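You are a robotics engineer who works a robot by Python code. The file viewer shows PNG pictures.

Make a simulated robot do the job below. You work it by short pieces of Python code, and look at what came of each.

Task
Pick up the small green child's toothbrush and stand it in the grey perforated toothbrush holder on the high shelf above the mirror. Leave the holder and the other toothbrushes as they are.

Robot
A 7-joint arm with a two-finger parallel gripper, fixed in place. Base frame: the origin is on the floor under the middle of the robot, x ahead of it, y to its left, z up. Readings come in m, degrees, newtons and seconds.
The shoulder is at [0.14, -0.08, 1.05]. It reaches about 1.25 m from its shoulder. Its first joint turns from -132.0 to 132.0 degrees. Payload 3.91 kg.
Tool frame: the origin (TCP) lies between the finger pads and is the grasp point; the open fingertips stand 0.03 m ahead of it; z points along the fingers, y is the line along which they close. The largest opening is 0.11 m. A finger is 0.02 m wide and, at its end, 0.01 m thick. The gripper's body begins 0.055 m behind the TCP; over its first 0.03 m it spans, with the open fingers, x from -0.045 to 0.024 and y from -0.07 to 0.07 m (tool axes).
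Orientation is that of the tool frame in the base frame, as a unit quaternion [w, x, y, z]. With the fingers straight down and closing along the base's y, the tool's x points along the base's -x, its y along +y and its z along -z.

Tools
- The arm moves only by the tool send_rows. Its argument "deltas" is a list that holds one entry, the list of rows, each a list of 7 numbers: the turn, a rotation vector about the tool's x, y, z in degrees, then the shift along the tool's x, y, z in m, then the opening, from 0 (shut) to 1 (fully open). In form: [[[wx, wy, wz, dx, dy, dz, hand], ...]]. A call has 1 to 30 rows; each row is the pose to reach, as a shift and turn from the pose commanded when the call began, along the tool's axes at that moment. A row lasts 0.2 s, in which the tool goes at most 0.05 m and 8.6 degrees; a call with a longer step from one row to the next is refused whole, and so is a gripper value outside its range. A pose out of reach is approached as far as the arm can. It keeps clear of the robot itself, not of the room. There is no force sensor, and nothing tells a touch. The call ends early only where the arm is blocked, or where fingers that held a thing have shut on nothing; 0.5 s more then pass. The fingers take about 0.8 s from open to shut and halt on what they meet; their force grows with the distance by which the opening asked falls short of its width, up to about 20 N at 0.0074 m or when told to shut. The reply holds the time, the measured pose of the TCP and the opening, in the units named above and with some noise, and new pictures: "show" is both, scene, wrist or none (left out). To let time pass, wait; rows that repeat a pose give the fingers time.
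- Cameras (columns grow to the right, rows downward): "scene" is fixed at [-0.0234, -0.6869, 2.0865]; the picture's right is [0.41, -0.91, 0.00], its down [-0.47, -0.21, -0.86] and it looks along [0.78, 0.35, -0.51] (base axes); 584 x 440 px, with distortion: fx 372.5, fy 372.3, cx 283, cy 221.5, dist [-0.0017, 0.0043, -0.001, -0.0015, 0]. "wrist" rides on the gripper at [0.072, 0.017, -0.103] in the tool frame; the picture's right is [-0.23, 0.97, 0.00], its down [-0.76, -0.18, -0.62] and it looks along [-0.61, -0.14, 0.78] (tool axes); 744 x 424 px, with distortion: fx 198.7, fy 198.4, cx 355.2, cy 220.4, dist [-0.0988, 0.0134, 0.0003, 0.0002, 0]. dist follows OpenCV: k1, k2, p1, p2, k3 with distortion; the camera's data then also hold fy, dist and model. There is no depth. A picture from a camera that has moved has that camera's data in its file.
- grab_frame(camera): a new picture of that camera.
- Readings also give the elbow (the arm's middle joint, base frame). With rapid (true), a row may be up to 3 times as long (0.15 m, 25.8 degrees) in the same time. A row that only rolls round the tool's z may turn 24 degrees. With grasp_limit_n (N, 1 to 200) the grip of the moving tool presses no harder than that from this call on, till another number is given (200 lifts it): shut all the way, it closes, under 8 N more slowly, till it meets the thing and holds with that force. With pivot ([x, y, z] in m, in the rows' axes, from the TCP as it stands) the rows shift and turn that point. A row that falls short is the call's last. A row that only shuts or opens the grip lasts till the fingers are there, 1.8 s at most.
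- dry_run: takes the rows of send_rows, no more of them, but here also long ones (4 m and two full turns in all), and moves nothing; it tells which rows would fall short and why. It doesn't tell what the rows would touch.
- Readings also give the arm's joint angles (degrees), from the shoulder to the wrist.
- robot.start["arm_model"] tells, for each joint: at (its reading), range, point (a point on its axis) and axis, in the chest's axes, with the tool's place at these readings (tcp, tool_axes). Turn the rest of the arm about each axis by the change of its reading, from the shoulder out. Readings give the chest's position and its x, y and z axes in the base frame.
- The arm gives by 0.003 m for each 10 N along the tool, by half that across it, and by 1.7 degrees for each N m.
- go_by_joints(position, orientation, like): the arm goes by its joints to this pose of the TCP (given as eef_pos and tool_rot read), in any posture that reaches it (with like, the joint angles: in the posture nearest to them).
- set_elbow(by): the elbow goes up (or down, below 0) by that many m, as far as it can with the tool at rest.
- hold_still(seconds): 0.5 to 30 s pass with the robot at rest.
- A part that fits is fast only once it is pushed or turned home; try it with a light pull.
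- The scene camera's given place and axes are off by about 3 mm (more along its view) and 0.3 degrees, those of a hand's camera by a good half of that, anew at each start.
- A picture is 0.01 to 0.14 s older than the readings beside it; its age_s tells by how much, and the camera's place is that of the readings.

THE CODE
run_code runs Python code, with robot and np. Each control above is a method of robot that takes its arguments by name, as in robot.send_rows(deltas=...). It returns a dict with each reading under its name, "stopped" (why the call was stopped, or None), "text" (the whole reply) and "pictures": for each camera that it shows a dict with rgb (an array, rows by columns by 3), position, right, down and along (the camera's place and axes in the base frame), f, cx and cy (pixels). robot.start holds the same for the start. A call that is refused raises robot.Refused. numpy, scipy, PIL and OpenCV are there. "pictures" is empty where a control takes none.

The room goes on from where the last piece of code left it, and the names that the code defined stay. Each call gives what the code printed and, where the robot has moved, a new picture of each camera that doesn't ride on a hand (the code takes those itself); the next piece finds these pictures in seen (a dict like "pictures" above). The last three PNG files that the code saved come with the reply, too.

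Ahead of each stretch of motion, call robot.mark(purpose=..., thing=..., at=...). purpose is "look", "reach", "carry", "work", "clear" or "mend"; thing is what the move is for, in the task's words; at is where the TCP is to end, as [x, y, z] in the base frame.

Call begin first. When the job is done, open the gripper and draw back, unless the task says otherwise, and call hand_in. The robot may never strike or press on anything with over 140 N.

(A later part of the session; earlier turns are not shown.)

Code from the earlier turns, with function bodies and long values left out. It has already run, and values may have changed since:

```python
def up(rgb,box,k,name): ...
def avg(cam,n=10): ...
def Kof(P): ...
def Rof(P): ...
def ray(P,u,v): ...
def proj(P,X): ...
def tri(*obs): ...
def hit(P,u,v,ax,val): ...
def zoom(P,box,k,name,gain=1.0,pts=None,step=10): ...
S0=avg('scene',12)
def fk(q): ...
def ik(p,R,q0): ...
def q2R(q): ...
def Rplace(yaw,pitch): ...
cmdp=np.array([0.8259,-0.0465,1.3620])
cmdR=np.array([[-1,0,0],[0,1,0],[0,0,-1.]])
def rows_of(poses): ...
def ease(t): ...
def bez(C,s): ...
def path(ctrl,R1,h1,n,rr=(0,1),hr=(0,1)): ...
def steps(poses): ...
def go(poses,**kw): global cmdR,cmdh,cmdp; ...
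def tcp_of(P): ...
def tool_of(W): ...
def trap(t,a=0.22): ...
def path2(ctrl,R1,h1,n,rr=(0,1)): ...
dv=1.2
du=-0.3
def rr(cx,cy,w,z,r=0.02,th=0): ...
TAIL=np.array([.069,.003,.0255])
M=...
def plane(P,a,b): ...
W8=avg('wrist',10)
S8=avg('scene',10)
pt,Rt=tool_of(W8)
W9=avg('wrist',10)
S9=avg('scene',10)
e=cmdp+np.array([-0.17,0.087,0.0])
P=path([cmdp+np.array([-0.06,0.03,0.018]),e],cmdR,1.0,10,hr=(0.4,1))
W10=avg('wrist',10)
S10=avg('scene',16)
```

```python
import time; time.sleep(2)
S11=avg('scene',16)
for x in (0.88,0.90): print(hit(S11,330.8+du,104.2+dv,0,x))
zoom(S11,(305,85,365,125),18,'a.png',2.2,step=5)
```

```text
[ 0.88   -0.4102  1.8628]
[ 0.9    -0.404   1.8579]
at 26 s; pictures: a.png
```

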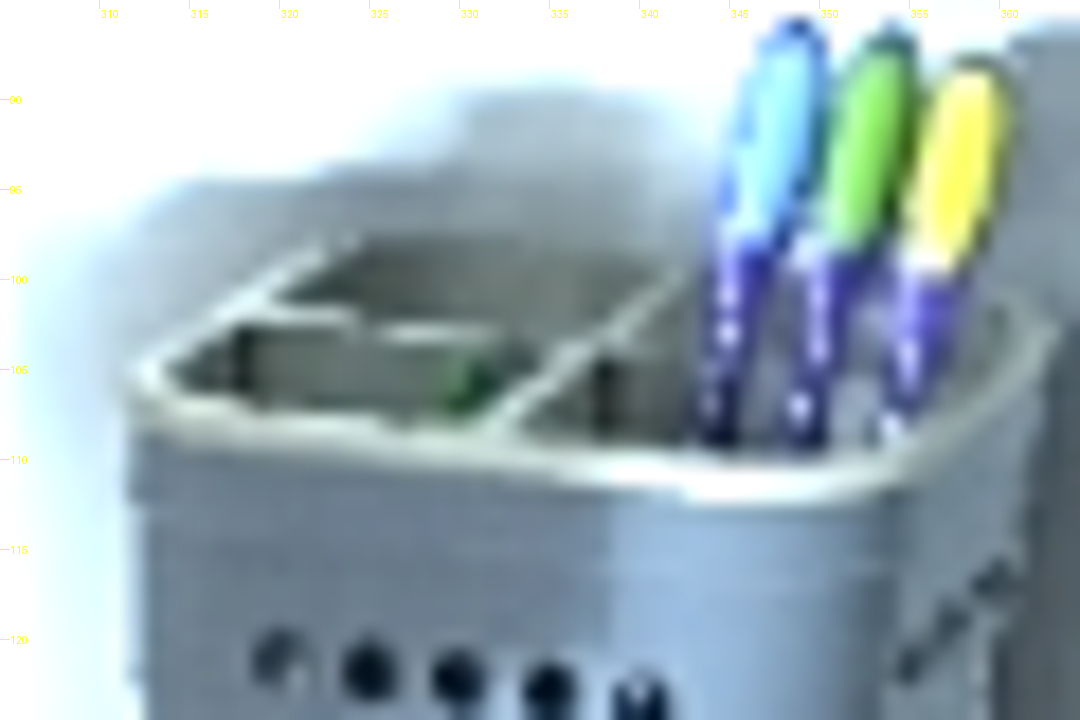

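Request:
hand_in()

```text
Handed in.
```

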